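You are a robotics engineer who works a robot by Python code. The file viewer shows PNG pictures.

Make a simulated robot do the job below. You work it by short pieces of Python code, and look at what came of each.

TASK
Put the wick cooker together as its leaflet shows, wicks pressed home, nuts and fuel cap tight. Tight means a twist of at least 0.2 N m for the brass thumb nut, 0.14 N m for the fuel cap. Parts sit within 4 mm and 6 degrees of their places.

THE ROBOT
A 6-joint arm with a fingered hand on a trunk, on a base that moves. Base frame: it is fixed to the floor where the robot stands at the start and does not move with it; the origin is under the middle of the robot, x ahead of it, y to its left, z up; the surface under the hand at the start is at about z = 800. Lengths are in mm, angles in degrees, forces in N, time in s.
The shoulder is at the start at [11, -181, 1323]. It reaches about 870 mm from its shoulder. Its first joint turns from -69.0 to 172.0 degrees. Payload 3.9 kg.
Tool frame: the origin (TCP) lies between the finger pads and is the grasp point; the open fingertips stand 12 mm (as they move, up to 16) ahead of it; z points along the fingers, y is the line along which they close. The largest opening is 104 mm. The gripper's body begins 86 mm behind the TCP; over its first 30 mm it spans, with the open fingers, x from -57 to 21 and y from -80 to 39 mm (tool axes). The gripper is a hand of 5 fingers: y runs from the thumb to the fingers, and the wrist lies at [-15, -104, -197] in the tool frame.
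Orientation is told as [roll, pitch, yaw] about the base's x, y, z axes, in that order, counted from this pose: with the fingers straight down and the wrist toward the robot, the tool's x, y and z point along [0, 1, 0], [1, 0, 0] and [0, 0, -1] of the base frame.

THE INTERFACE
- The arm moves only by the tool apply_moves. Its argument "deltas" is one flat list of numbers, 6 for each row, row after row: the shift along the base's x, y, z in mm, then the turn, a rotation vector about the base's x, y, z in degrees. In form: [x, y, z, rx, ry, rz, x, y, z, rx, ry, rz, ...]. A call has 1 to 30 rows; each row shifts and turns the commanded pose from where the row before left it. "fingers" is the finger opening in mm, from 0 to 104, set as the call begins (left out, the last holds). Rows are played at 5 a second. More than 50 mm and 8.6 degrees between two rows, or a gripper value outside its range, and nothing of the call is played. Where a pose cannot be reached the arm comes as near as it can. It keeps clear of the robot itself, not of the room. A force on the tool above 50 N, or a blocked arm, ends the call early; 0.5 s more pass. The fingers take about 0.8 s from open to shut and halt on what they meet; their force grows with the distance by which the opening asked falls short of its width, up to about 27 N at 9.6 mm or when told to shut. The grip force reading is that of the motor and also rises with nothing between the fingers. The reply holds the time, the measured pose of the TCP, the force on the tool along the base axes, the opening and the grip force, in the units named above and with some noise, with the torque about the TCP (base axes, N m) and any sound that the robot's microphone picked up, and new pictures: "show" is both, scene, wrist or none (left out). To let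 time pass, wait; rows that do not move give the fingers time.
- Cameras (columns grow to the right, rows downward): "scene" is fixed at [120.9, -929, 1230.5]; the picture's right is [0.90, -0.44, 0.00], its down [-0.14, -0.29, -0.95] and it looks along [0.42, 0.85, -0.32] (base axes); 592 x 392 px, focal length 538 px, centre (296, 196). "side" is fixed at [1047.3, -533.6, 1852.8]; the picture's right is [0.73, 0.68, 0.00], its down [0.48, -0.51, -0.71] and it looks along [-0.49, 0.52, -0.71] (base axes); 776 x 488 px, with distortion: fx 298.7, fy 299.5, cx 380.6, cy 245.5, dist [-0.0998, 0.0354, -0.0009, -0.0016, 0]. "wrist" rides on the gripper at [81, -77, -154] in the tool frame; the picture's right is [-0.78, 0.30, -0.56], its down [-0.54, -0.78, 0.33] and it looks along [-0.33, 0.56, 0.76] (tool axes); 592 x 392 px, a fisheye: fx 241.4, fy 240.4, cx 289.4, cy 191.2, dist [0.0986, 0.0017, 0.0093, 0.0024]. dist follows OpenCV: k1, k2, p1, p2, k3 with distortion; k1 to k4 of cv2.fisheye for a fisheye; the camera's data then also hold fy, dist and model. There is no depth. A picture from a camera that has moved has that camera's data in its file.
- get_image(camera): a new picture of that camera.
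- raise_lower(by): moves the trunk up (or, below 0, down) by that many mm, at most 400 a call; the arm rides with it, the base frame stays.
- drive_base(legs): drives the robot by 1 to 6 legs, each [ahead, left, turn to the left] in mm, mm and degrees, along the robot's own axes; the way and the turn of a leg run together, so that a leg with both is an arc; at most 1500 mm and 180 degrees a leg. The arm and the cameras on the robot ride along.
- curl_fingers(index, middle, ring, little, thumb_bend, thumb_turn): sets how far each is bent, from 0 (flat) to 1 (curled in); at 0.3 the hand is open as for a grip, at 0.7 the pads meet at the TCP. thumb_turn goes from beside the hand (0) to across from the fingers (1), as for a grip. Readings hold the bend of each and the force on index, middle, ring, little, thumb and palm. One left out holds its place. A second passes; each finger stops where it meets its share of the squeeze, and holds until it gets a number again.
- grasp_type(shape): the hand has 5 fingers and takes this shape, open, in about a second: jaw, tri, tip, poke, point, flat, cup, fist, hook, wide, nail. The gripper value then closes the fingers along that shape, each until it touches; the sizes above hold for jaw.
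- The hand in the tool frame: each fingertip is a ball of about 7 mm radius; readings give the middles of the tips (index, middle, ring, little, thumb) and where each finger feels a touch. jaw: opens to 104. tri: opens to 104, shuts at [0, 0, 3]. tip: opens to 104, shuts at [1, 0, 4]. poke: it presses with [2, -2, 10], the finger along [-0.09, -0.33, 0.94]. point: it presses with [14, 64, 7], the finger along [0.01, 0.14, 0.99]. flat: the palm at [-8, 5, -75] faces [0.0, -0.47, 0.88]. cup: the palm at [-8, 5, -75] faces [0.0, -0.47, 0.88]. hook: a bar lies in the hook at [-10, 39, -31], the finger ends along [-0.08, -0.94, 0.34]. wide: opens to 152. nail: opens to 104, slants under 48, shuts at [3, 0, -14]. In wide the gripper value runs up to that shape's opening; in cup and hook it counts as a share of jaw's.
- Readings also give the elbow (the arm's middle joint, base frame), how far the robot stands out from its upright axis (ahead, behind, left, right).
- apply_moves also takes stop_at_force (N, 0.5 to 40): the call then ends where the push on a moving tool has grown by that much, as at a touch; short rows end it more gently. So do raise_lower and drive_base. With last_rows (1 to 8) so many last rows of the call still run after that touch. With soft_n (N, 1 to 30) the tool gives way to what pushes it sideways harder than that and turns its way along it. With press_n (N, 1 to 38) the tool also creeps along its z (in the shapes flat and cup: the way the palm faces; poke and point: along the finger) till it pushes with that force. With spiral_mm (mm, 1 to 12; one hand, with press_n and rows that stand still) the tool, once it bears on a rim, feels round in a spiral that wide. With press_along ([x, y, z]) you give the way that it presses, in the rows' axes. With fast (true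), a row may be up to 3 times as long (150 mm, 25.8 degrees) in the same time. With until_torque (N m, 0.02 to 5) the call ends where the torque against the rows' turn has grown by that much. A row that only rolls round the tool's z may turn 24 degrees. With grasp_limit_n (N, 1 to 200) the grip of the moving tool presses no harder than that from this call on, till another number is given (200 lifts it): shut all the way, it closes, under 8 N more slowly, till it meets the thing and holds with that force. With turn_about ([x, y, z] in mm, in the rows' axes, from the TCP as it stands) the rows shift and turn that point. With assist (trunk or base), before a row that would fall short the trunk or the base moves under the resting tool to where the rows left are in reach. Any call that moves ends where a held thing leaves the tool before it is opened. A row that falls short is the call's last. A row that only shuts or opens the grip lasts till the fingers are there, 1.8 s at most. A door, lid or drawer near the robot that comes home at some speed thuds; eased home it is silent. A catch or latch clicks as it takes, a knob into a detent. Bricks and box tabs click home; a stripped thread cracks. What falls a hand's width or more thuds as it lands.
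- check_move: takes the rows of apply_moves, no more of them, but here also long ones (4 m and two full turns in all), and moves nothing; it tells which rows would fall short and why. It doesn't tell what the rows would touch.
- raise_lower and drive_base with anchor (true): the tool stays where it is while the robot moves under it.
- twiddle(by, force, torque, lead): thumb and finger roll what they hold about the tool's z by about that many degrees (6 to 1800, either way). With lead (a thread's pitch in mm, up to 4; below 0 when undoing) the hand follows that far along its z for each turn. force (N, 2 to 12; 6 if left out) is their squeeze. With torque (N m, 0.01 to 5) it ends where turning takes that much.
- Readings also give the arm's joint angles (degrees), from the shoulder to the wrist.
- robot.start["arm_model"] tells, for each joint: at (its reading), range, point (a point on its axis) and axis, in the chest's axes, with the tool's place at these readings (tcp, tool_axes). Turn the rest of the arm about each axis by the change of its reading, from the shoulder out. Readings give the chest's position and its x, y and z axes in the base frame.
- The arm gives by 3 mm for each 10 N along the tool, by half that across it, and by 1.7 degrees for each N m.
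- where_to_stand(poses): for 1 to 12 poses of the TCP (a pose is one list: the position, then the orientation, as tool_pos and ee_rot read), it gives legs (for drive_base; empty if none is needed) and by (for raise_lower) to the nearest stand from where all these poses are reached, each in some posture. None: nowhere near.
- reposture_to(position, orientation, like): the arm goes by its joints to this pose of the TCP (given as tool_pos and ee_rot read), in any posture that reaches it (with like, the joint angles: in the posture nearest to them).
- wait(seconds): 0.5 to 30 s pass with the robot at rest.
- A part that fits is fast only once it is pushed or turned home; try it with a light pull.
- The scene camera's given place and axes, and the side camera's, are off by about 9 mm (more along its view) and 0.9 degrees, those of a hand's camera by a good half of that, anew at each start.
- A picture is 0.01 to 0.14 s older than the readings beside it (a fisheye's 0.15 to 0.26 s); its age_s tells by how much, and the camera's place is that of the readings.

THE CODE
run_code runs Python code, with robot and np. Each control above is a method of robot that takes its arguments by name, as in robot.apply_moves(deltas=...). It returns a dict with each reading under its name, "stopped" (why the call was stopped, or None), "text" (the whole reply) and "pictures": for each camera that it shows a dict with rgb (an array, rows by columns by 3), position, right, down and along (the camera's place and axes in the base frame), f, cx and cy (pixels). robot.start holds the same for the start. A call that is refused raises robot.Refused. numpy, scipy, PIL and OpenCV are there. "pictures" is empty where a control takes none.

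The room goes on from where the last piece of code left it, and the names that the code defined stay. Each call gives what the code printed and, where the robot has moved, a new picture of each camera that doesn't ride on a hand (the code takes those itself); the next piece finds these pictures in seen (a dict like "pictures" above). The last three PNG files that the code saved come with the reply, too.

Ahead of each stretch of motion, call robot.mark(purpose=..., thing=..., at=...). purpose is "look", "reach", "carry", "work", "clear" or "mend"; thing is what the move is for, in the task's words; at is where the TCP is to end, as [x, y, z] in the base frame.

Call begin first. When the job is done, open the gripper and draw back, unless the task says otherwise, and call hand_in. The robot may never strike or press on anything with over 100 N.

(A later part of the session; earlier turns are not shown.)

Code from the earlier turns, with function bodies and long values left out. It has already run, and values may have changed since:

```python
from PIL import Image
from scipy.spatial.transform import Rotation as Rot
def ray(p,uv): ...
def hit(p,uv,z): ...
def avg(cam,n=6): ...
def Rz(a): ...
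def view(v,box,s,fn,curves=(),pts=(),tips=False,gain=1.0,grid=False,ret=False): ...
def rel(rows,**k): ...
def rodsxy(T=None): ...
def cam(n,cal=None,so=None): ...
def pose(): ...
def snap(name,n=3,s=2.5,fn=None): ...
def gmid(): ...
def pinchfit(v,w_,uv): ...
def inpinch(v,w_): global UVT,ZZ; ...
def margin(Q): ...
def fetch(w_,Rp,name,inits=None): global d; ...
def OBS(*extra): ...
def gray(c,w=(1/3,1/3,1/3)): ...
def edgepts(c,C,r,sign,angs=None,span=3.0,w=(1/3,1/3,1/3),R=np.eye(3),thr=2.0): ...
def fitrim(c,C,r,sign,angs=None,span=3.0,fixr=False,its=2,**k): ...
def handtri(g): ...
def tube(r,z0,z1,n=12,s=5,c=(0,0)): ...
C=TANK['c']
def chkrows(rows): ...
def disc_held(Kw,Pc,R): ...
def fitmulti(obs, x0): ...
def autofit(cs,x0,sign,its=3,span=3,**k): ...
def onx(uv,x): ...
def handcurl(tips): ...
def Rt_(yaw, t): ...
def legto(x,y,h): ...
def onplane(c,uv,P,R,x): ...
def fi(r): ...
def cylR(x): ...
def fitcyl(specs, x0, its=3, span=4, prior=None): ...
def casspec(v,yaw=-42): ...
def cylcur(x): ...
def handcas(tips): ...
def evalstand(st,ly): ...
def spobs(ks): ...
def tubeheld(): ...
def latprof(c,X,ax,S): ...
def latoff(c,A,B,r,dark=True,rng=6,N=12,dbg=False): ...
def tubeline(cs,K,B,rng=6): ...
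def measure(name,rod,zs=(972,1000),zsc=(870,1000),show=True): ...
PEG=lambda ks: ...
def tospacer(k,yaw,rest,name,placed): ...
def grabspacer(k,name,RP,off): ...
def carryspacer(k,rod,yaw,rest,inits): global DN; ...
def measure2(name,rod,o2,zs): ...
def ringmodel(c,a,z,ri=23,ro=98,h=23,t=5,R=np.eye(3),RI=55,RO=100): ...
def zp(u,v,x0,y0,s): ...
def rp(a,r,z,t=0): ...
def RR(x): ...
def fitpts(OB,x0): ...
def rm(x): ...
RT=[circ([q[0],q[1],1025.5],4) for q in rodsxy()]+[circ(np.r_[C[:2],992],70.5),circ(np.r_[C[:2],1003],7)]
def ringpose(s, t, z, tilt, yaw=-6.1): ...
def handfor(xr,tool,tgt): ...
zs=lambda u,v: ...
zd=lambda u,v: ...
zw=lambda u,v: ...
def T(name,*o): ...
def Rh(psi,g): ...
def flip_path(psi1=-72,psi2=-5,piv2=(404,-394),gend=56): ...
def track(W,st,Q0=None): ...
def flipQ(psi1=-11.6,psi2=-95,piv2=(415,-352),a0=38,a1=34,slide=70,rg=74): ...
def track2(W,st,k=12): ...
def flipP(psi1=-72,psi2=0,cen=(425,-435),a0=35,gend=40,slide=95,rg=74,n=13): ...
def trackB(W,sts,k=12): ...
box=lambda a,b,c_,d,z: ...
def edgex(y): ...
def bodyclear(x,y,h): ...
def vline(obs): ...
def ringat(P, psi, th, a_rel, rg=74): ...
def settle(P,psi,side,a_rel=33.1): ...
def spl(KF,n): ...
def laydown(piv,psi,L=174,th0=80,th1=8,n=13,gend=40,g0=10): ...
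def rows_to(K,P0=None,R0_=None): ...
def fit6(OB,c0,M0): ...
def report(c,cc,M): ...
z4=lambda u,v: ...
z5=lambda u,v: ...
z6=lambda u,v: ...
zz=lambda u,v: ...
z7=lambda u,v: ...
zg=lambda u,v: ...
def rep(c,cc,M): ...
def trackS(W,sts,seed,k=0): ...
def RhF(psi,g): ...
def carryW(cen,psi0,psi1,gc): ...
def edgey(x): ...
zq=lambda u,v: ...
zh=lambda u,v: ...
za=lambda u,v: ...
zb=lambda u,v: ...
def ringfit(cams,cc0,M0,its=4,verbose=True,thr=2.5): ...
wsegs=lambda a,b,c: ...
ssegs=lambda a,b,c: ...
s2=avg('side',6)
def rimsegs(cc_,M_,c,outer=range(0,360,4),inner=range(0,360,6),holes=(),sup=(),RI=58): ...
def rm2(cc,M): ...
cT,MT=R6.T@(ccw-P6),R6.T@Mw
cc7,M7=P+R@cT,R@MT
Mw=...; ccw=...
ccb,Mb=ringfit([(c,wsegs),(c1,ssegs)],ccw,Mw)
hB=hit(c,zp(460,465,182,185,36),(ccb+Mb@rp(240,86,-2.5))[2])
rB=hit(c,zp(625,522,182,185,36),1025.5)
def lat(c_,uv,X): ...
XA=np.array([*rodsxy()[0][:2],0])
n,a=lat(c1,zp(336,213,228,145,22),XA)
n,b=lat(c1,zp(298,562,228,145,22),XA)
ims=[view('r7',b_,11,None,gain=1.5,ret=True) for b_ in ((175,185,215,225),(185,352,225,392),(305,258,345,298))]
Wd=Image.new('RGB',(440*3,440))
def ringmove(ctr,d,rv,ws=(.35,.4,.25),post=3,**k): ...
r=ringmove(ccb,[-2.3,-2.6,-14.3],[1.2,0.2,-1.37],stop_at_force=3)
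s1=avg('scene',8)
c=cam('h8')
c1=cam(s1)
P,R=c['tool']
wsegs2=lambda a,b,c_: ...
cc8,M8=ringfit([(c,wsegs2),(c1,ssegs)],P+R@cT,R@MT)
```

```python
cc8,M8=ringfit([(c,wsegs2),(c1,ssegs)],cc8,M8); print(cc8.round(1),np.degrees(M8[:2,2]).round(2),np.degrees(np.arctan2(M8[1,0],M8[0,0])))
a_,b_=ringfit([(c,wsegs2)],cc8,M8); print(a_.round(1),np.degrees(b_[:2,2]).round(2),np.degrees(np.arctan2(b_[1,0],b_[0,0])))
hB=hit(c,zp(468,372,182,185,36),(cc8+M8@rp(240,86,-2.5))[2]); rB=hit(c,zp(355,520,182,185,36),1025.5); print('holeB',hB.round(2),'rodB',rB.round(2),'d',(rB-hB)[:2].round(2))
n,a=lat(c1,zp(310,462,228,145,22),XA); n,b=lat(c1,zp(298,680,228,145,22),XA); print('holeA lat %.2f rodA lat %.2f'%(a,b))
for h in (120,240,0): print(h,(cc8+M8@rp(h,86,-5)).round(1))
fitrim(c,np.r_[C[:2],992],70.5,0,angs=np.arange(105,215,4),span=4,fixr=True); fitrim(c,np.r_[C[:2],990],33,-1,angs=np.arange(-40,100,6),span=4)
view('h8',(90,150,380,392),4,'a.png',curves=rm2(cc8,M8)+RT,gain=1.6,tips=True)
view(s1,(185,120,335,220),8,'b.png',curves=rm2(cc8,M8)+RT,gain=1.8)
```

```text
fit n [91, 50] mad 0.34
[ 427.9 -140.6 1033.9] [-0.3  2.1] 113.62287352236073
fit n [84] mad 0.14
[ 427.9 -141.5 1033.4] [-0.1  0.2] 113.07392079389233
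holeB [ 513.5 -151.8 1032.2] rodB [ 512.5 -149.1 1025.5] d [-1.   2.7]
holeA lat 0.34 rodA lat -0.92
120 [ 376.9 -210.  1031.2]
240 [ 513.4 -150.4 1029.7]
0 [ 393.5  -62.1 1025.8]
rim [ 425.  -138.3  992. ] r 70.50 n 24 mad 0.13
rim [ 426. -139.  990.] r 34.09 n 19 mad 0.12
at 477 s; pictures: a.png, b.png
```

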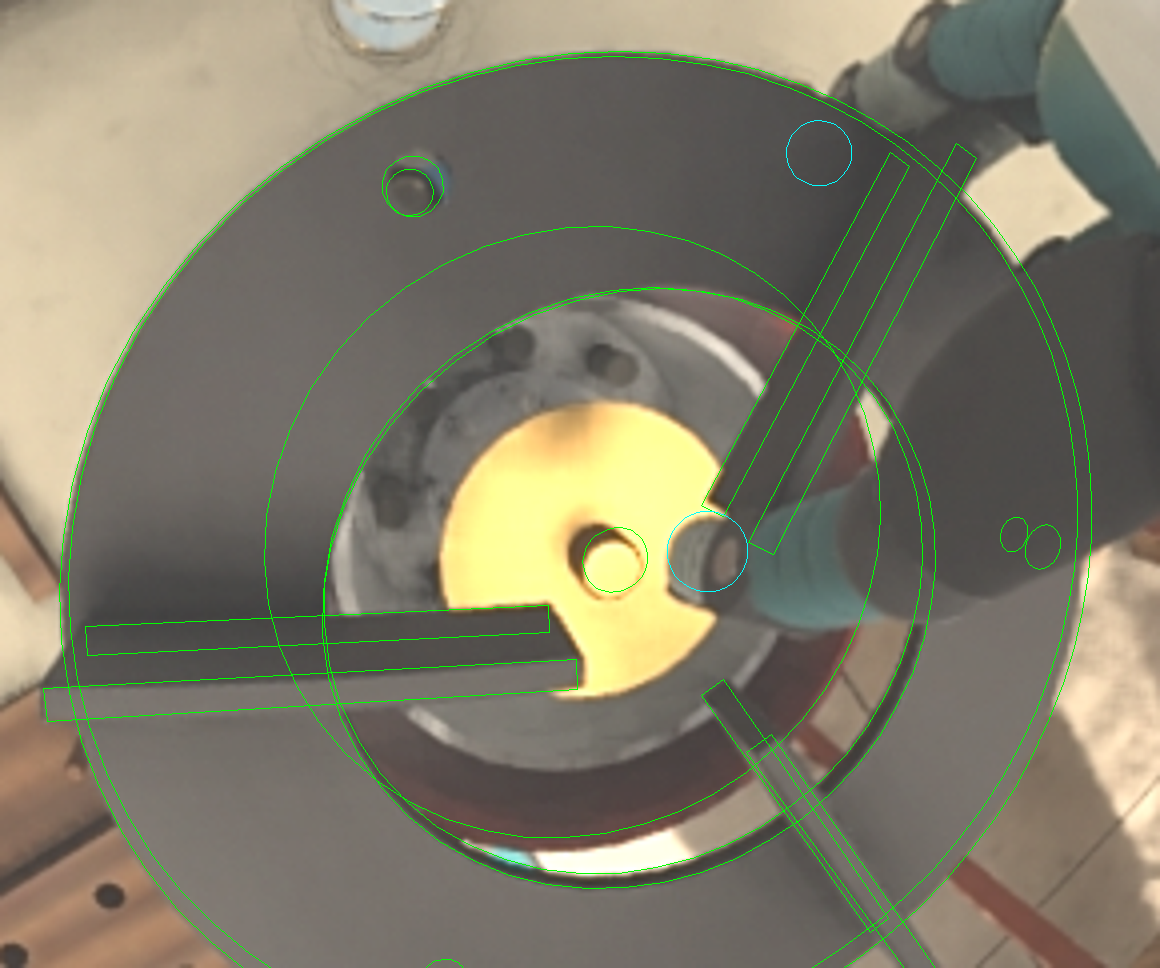

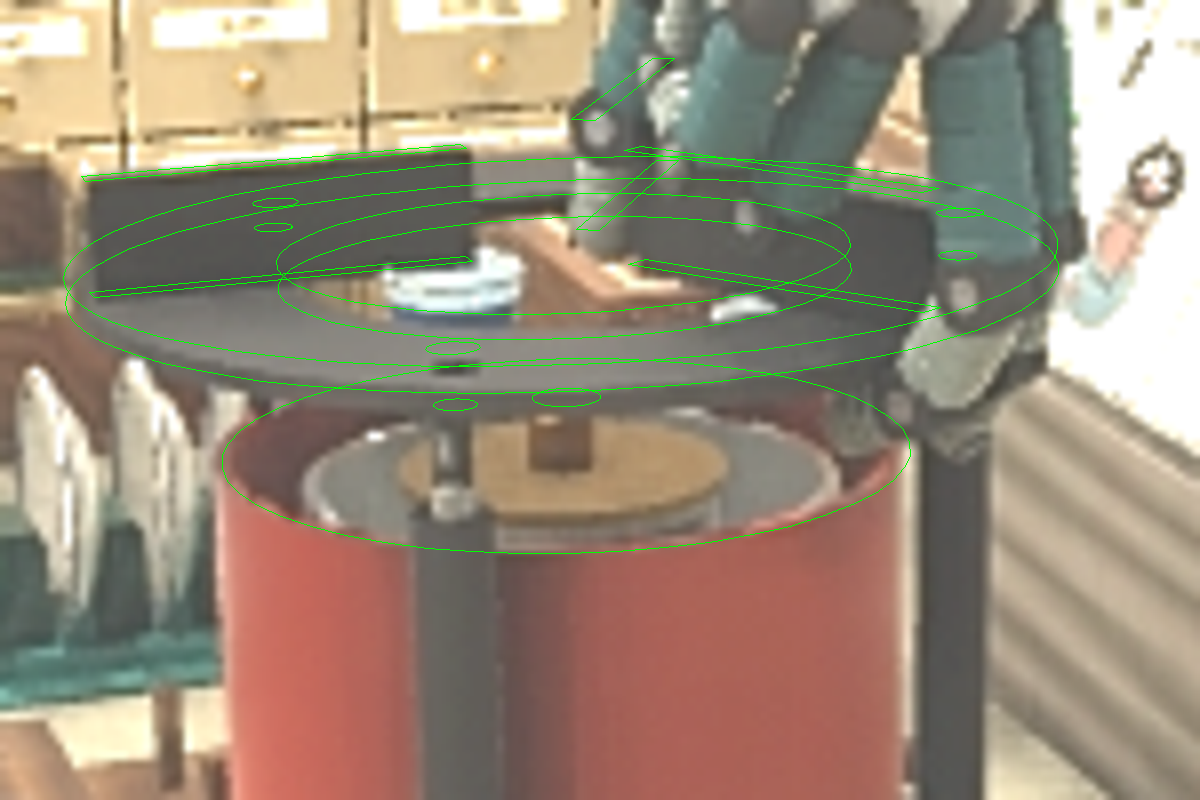

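```python
r=ringmove(a_,[-1.1,1.9,-1.5],[0,0,0.5],ws=(.6,.4),post=3); fi(r)
p=snap('h9',n=5); s1=avg('scene',8)
c=cam('h9'); c1=cam(s1); P,R=c['tool']; P8,R8=cam('h8')['tool']
cc9,M9=ringfit([(c,wsegs2)],P+R@R8.T@(a_-P8),R@R8.T@b_); print(cc9.round(1),np.degrees(M9[:2,2]).round(2),np.degrees(np.arctan2(M9[1,0],M9[0,0])))
fitrim(c,np.r_[C[:2],990],33,-1,angs=np.arange(-40,100,6),span=4)
a=view('h9',(182,185,208,209),30,None,gain=2.6,ret=True); b=view(s1,(228,155,256,185),24,None,gain=2.2,ret=True)
Wd=Image.new('RGB',(780+672,720)); Wd.paste(a,(0,0)); Wd.paste(b,(780,0)); Wd.save('a.png')
```

```text
t 478.2 P [447.8, -192.3, 1029.9] rpy [0.2, 17.4, -66.2] F [-0.1, 0.0, -3.8] M [-0.18, -0.11, -0.04] gap 69.7 gf 20.0 heard None stop 
  tips [[9.1, 41.1, 3.5], [-9.4, 33.1, 3.9], [-24.1, -4.2, -65.4], [-37.0, -4.7, -71.5], [0.7, -44.9, 3.6]] 
  f [12.5, 9.4, 0.1, 0.0, 21.5, 0.1] touch [[8.9, 42.0, -9.8], [-9.2, 41.2, -9.6], None, None, [0.5, -41.8, -14.4]] bend [0.44, 0.5, 1.0, 1.0, 0.39, 0.99] meanF [-0.36, 0.4, -3.36]
fit n [81] mad 0.10
[ 425.3 -139.6 1031.9] [-0.4  0.4] 113.8860997729581
rim [ 426.3 -138.5  990. ] r 33.44 n 20 mad 0.11
at 478 s; pictures: scene, side, a.png
```

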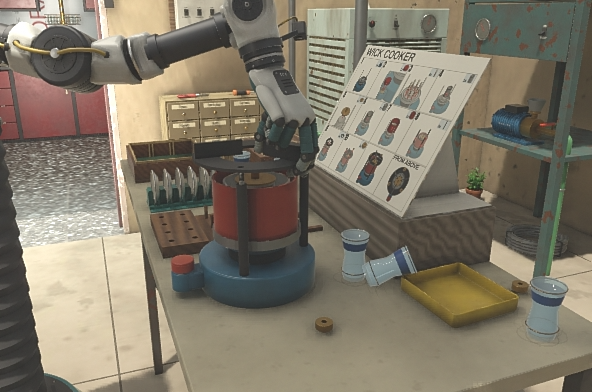

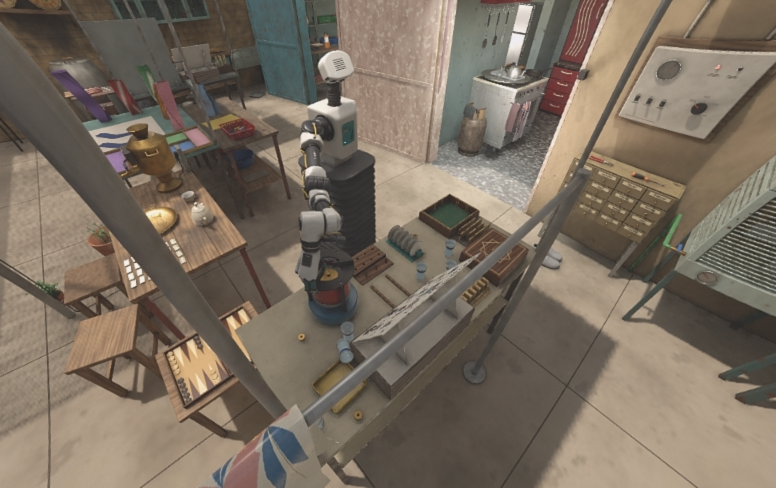

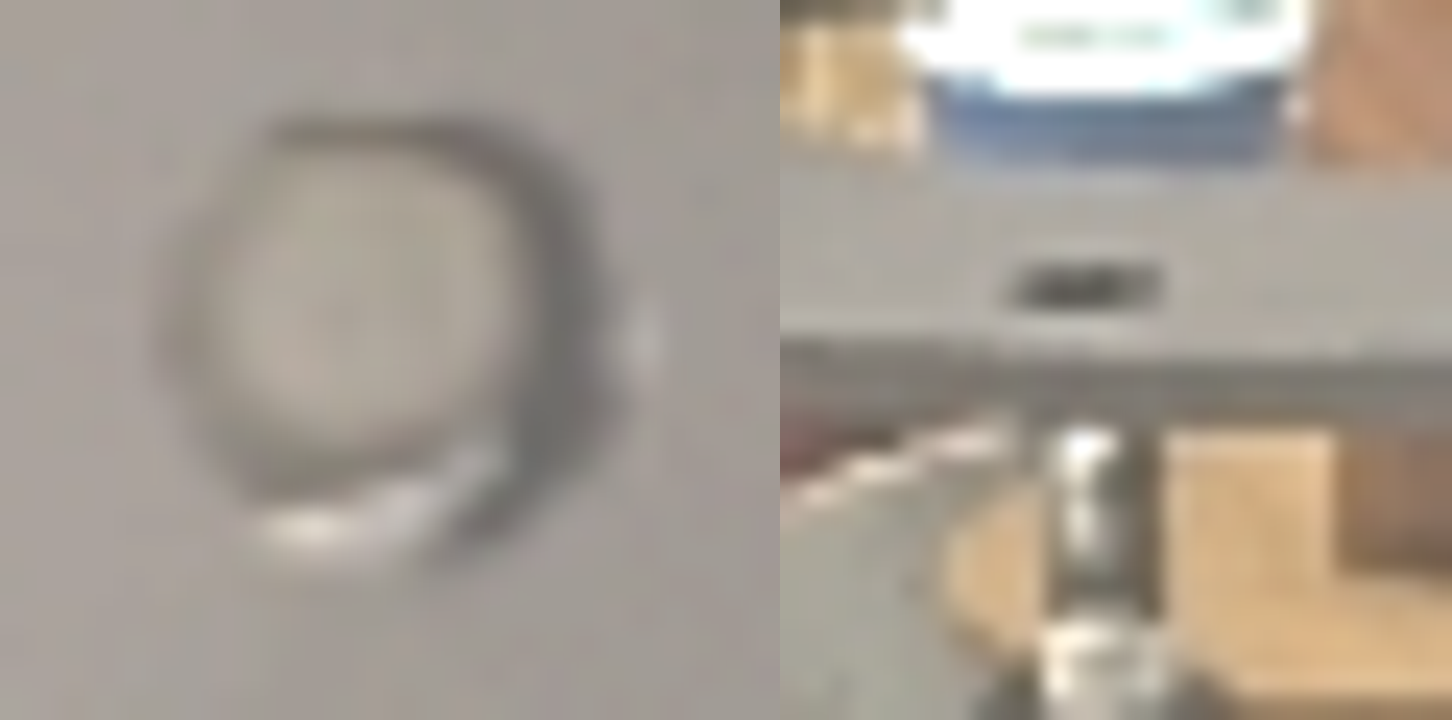

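```python
hB=hit(c,zp(392,345,182,185,30),1029.5); rB=hit(c,zp(362,297,182,185,30),1025.5); d=(rB-hB)[:2]; print(d.round(2))
robot.mark(purpose='carry',thing='top ring',at=[448.7,-192.3,1009.0])
r=rel([[0.5*(d[0]+0.95),0.5*(d[1]-0.3),-1],[0,0,-2],[0,0,-3],[0,0,-3],[0,0,-3],[0,0,0],[0,0,0]],stop_at_force=2.5); fi(r)
p=snap('h10',n=4); s1=avg('scene',6)
view('h10',(90,150,380,392),4,'a.png',gain=1.6,tips=True)
view(s1,(185,120,335,220),8,'b.png',gain=1.8)
```

```text
[ 1.4 -0.5]
t 479.8 P [449.7, -192.9, 1016.0] rpy [0.2, 17.4, -66.3] F [0.3, 0.2, -3.4] M [-0.23, -0.06, -0.04] gap 69.7 gf 19.6 heard None stop 
  tips [[9.1, 41.1, 3.5], [-8.5, 33.0, 3.9], [-24.1, -4.2, -65.4], [-37.0, -4.7, -71.5], [0.7, -44.9, 3.6]] 
  f [12.1, 9.9, 0.0, 0.1, 21.9, 0.0] touch [[8.8, 42.5, -9.3], [-8.4, 39.7, -9.6], None, None, [-0.2, -42.0, -14.4]] bend [0.44, 0.5, 1.0, 1.0, 0.39, 0.99] meanF [0.07, 0.45, -3.54]
at 480 s; pictures: scene, side, a.png, b.png
```

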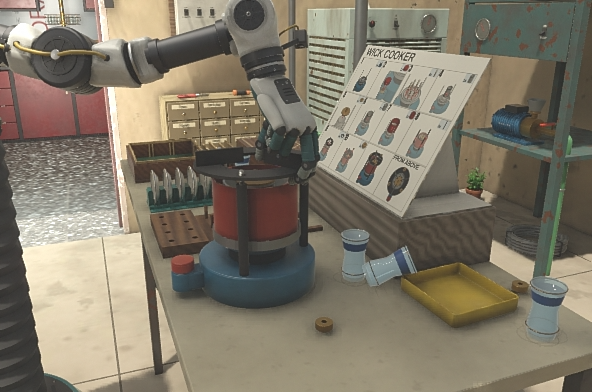

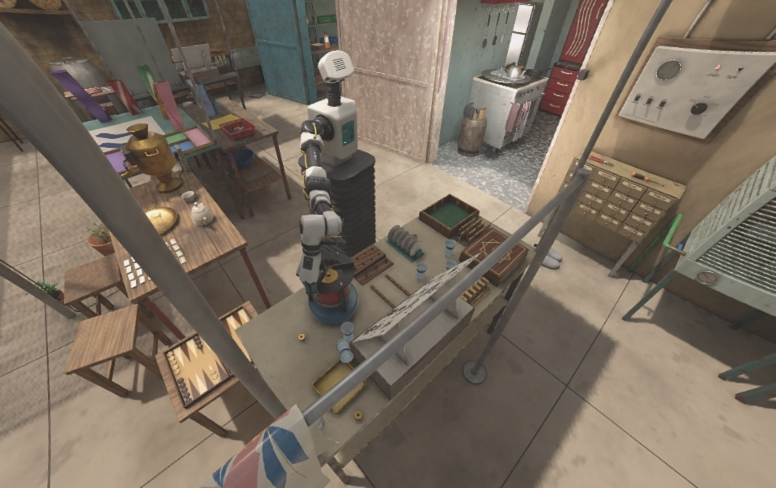

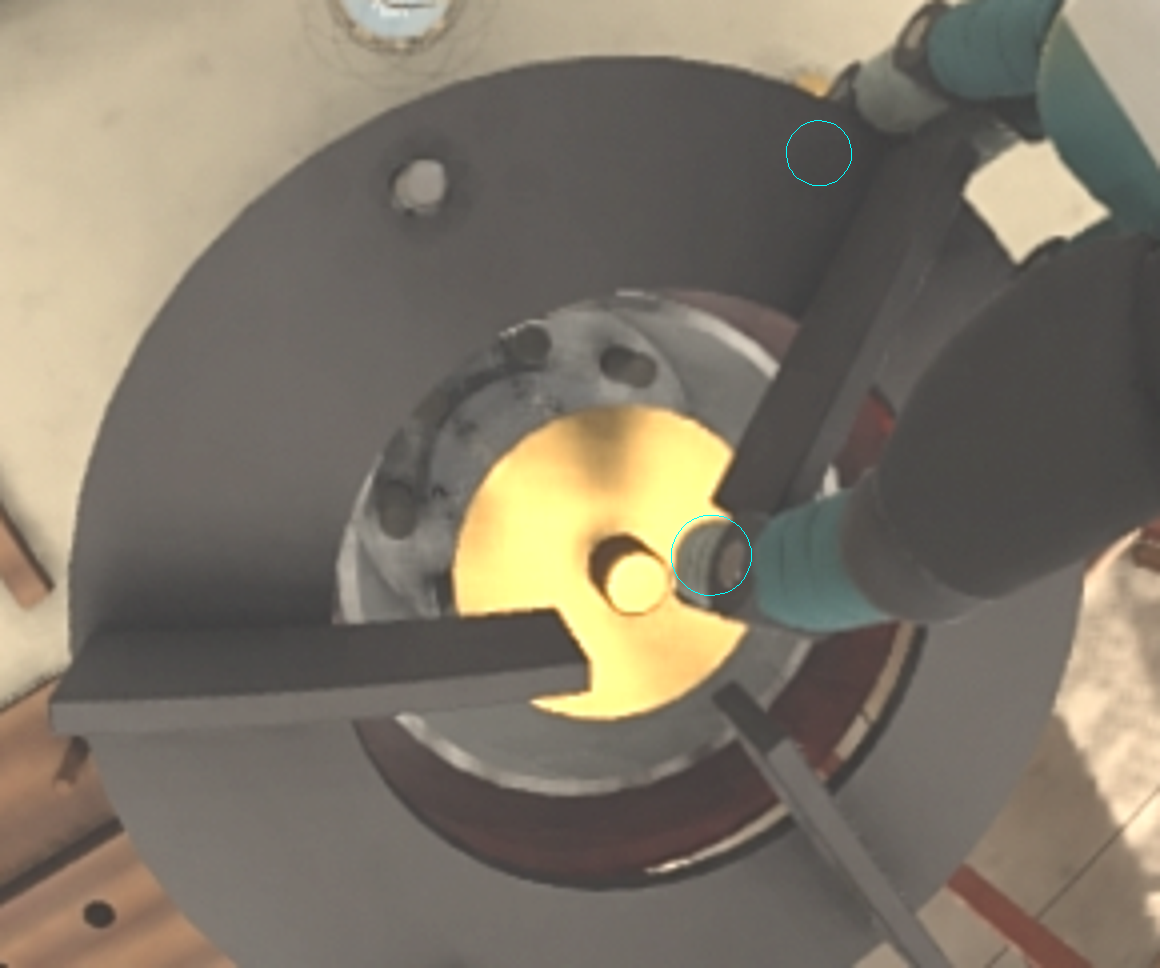

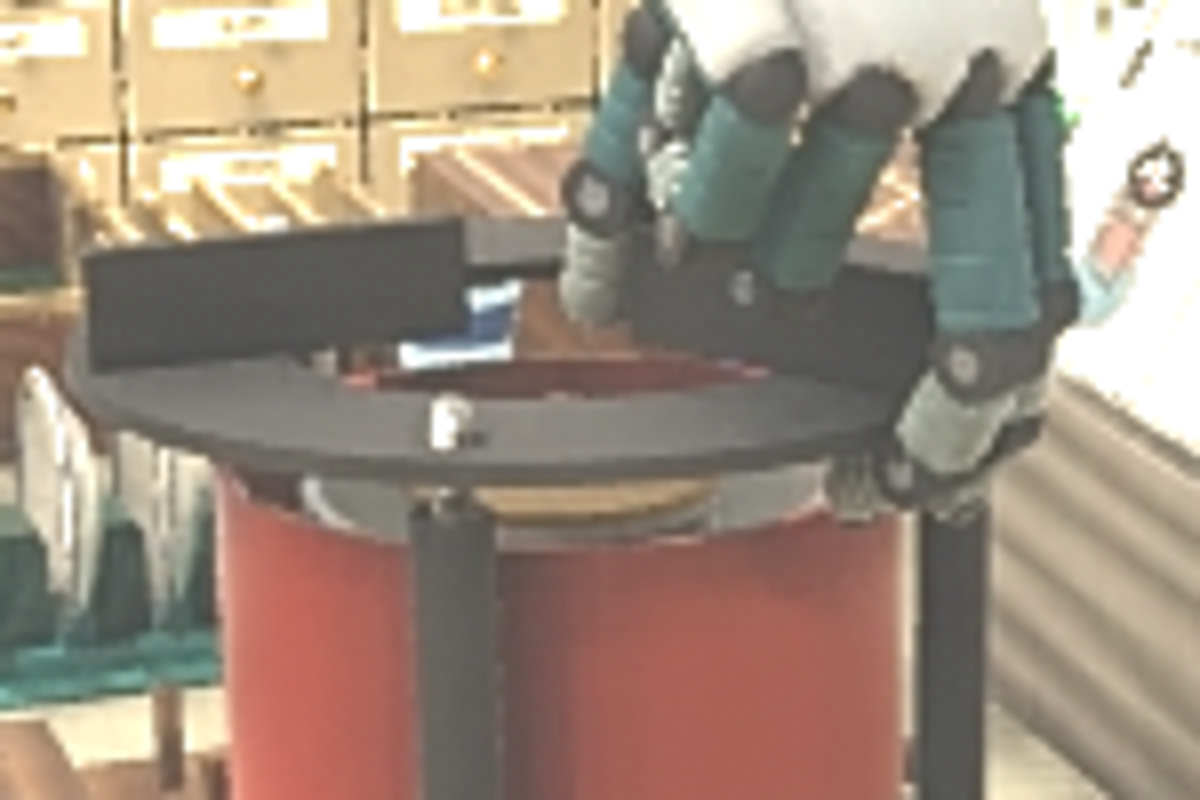

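```python
r=rel([[-0.4,0.2,-2.5],[0,0,-2.5],[0,0,-2],[0,0,-1.5],[0,0,-1.5],[0,0,0],[0,0,0]],stop_at_force=3); fi(r)
```

```text
t 481.2 P [448.9, -193.1, 1011.7] rpy [0.2, 17.5, -66.3] F [0.2, 0.4, -4.0] M [-0.21, -0.1, -0.08] gap 69.6 gf 20.4 heard None stop stopped in row 4: the force on the tool changed by as much as was aske
  tips [[9.1, 41.1, 3.5], [-8.5, 33.0, 3.9], [-24.1, -4.2, -65.4], [-37.0, -4.7, -71.5], [0.7, -44.9, 3.6]] 
  f [12.2, 10.0, 0.0, 0.1, 21.2, 0.0] touch [[9.5, 40.7, -10.0], [-8.5, 40.6, -9.6], None, None, [-0.3, -43.4, -13.5]] bend [0.44, 0.5, 1.0, 1.0, 0.39, 0.99] meanF None
at 481 s; pictures: scene, side
```

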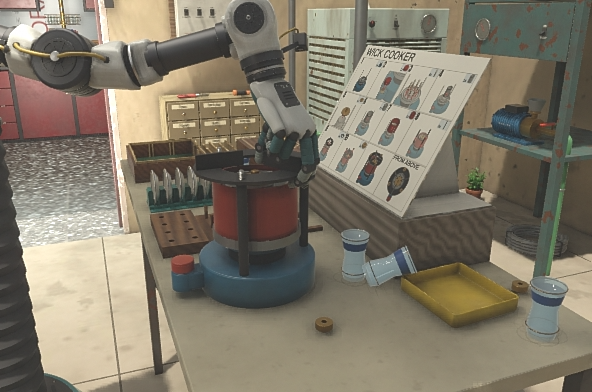

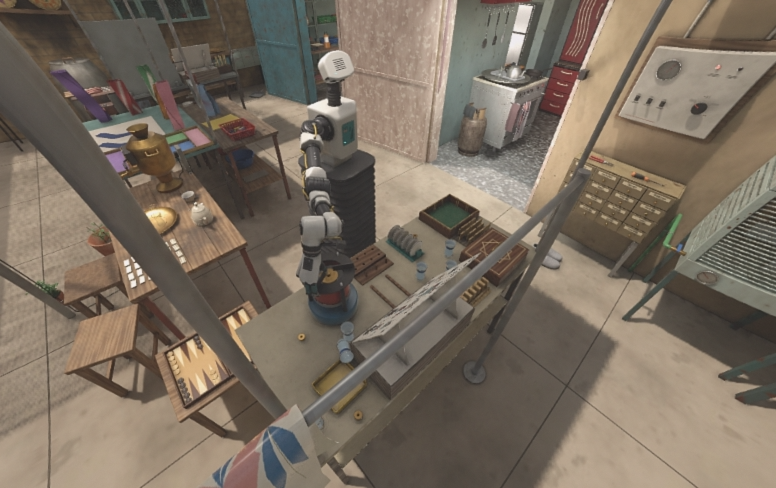

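```python
r=rel([[0,0,-1.5],[0,0,-1.5],[0,0,-1.2],[0,0,0],[0,0,0]],stop_at_force=5); fi(r)
s1=avg('scene',6); view(s1,(185,130,335,210),8,'b.png',gain=1.8)
```

```text
t 482.4 P [449.2, -192.0, 1009.2] rpy [0.1, 17.7, -66.4] F [0.6, -0.3, -1.7] M [0.01, 0.03, -0.04] gap 69.2 gf 20.1 heard None stop 
  tips [[9.1, 41.1, 3.5], [-8.5, 33.0, 3.9], [-24.1, -4.2, -65.4], [-37.0, -4.7, -71.5], [0.7, -44.9, 3.6]] 
  f [12.3, 9.5, 0.0, 0.1, 21.4, 0.0] touch [[8.4, 41.8, -10.4], [-8.3, 41.5, -9.6], None, None, [1.5, -42.9, -14.7]] bend [0.44, 0.5, 1.0, 1.0, 0.39, 0.99] meanF [0.28, -0.14, -2.24]
at 482 s; pictures: scene, side, b.png
```

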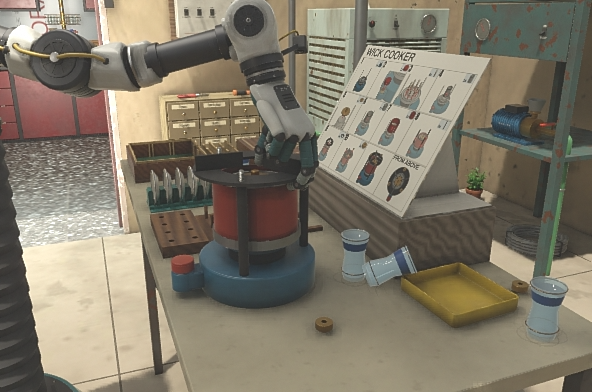

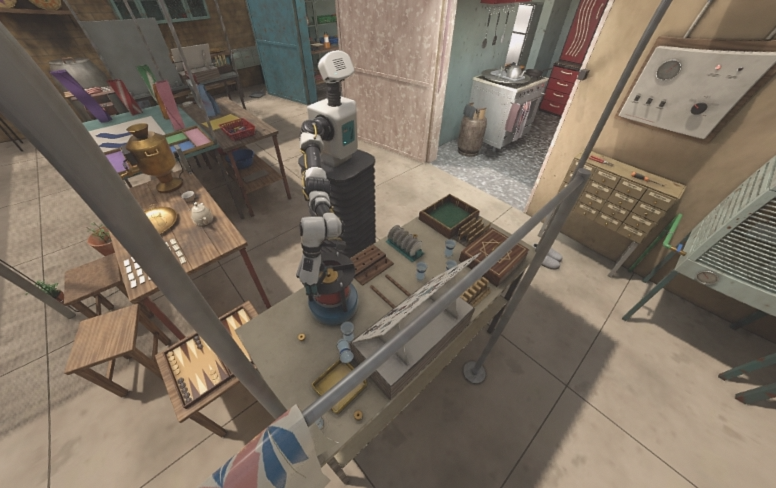

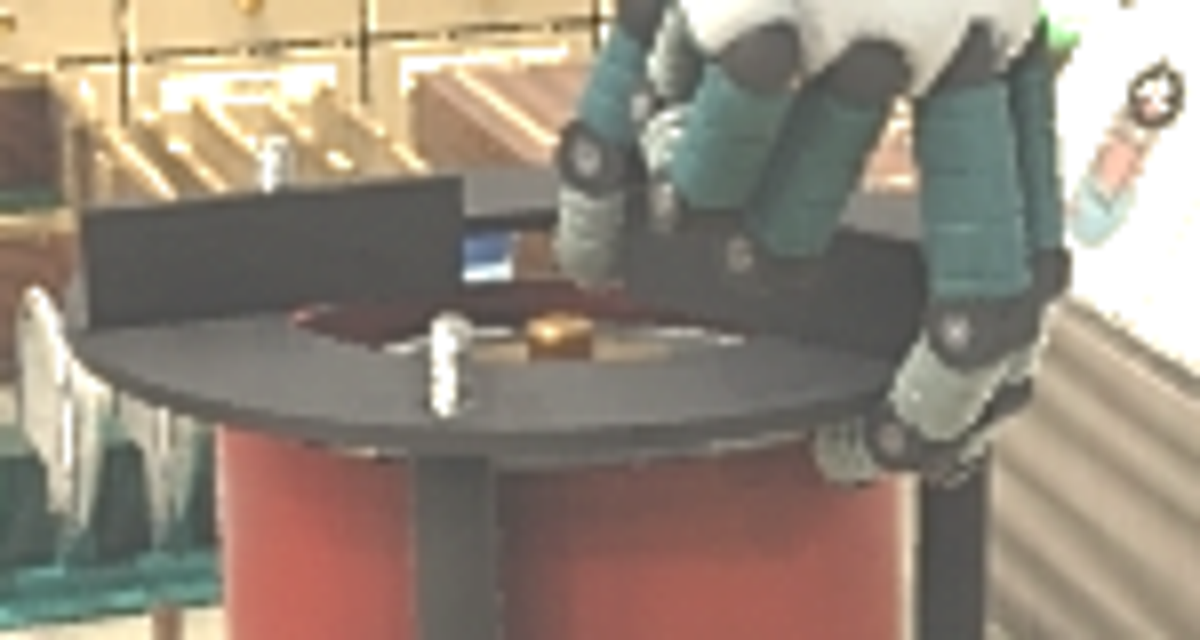

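```python
robot.mark(purpose='clear',thing='top ring',at=[449,-192,1070])
r=rel([[0,0,-1],[0,0,0],[0,0,0],[0,0,0]],fingers=104); fi(r)
if max(r['finger forces'][:2]+[r['finger forces'][4]])<1.5 and r['finger_gap']>92:
    r=rel([[0,0,8],[0,0,18],[0,0,20],[0,0,16]]); fi(r)
    p=snap('h11'); s1=avg('scene',6)
    ccS=np.r_[426.3,-140,1011]
    view('h11',(60,130,400,392),3.2,'a.png',curves=rm2(ccS,Rz(113.9)),gain=1.6)
    view(s1,(185,130,335,260),7,'b.png',curves=rm2(ccS,Rz(113.9)),gain=1.8)
ims=[view(n,(0,0,592,392),1.3,None,gain=1.2,ret=True,pts=[[[420.7,406.6,813]]]) for n in ('u1','w2')]
Wd=Image.new('RGB',(770*2,510)); [Wd.paste(im,(770*i,0)) for i,im in enumerate(ims)]; Wd.save('c.png')
```

```text
t 484.4 P [447.4, -192.0, 1007.1] rpy [0.4, 17.3, -66.2] F [-0.5, -0.2, 0.3] M [0.02, 0.04, -0.03] gap 99.9 gf 0.0 heard None stop 
  tips [[8.1, 58.9, 3.2], [-8.6, 58.2, 3.9], [-25.0, -6.7, -55.8], [-37.4, -8.3, -62.2], [-0.1, -60.0, 1.1]] 
  f [0.0, 0.0, 0.0, 0.0, 0.4, 0.0] touch [None, None, None, None, [2.2, -41.9, -16.7]] bend [0.3, 0.3, 0.95, 0.96, 0.13, 0.97] meanF [0.02, -0.36, 0.03]
t 485.8 P [447.7, -192.1, 1067.8] rpy [0.4, 17.3, -66.2] F [-1.0, -0.1, -0.4] M [-0.01, -0.01, -0.01] gap 101.5 gf 0.1 heard None stop 
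  tips [[8.1, 58.9, 3.2], [-8.6, 58.2, 3.9], [-25.0, -6.7, -55.8], [-37.4, -8.3, -62.2], [-0.6, -58.7, 2.3]] 
  f [0.0, 0.1, 0.0, 0.0, 0.0, 0.0] touch None bend [0.3, 0.3, 0.95, 0.96, 0.32, 0.97] meanF None
at 486 s; pictures: scene, side, a.png, b.png, c.png
```

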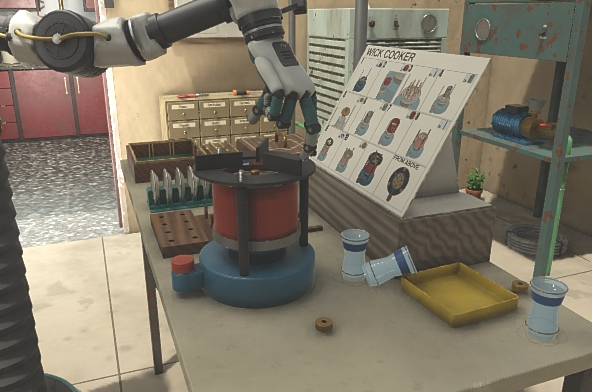

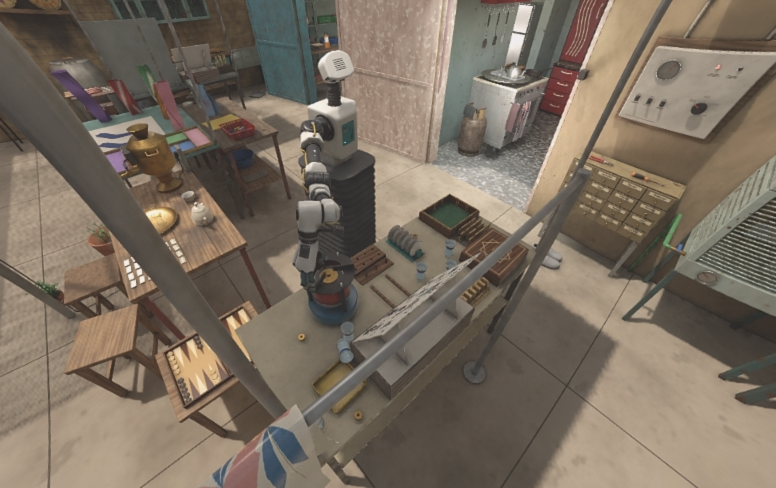

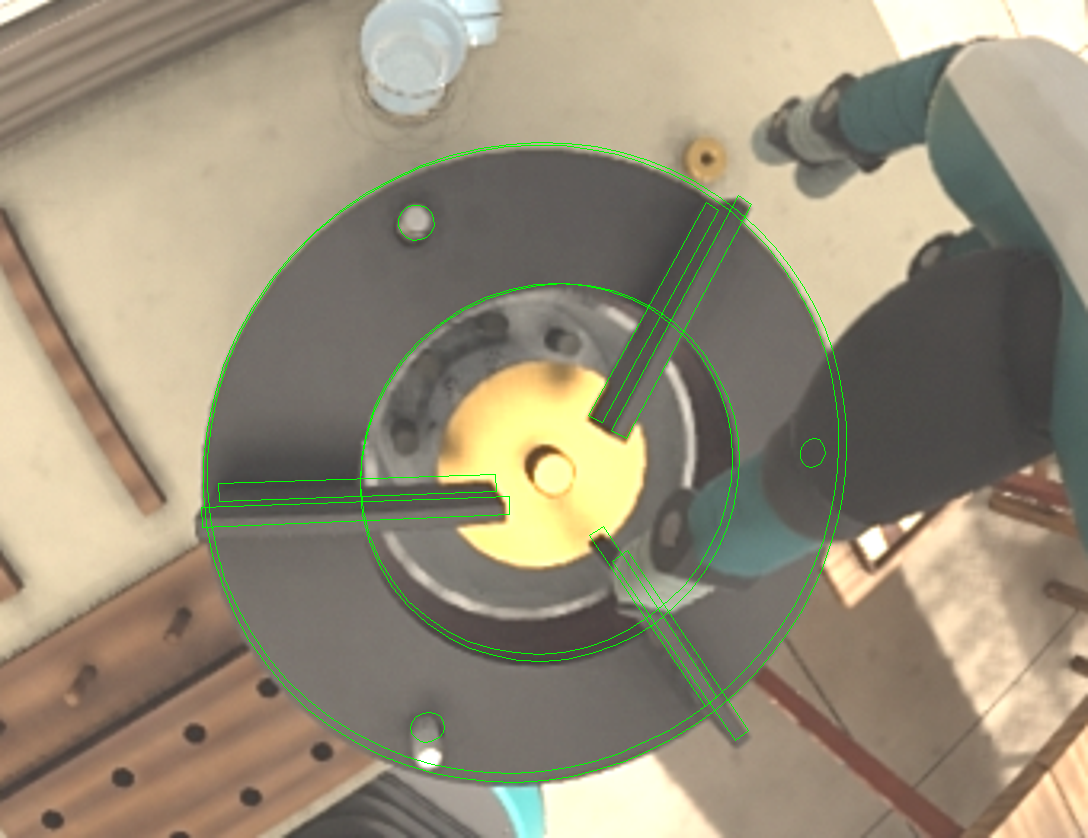

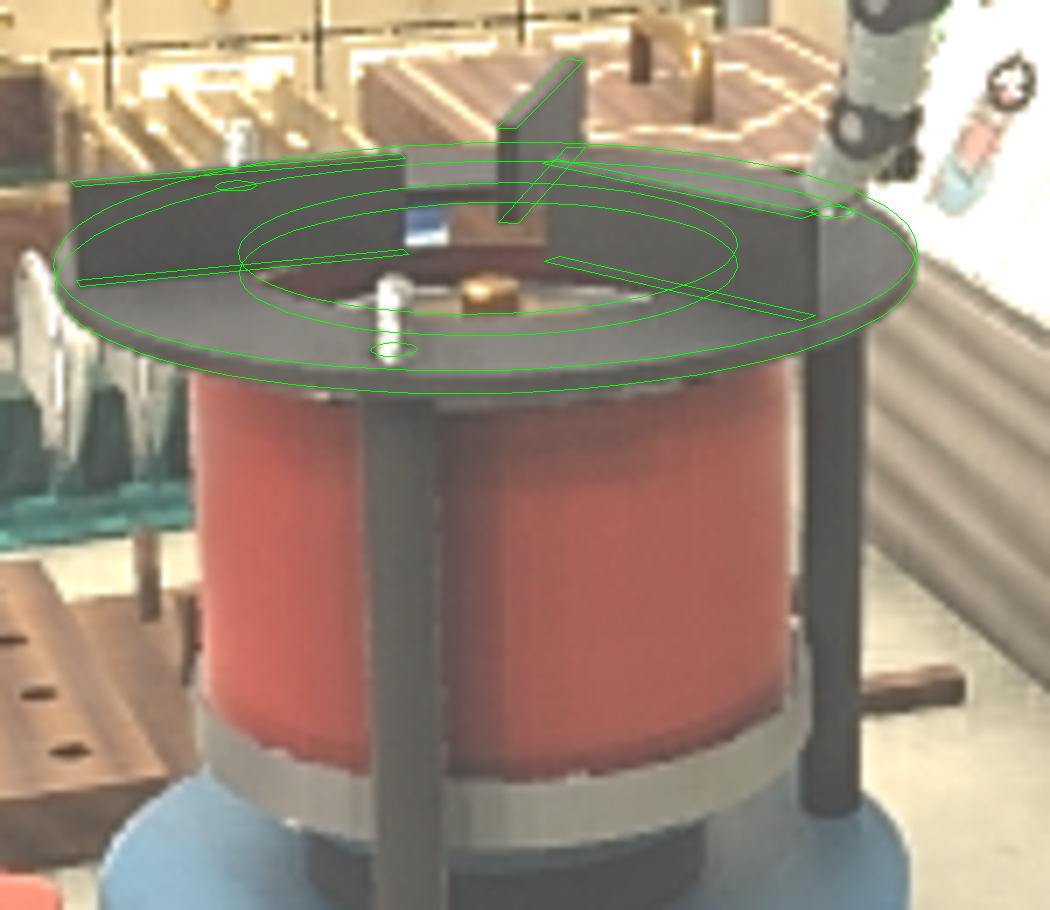

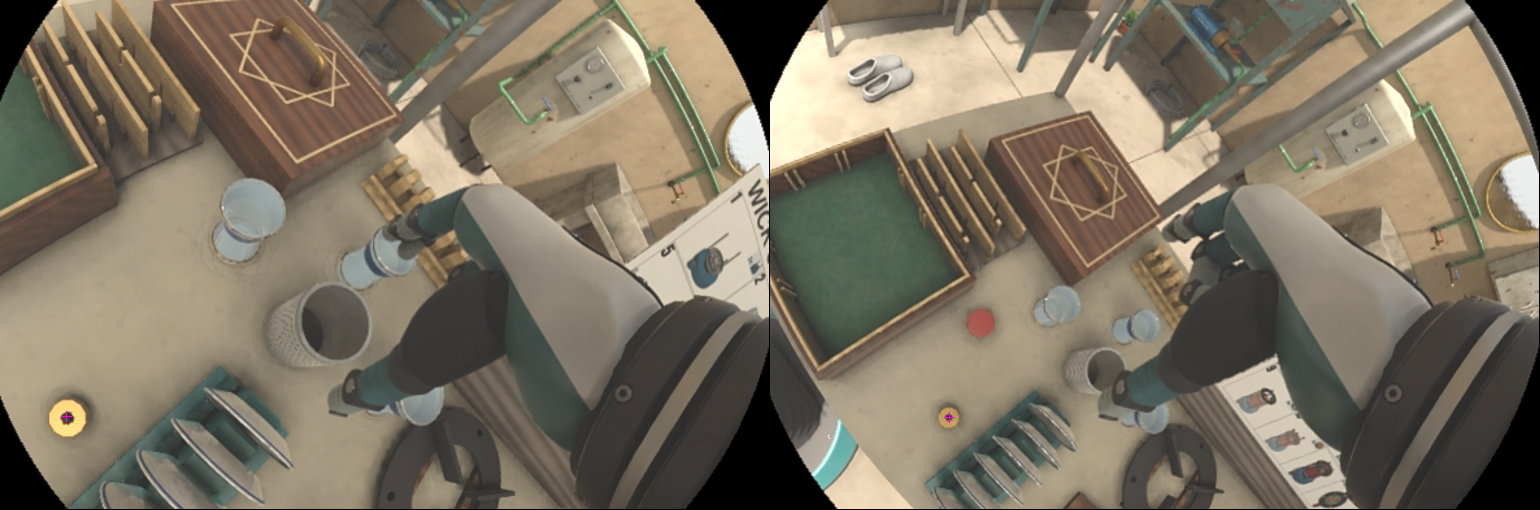

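```python
view('u1',(20,270,240,392),6,'a.png',gain=1.3)
view('w2',(100,280,260,392),8,'b.png',gain=1.3)
view('w1',(0,120,120,240),8,'c.png',gain=1.3)
```

```text
at 486 s; pictures: a.png, b.png, c.png
```

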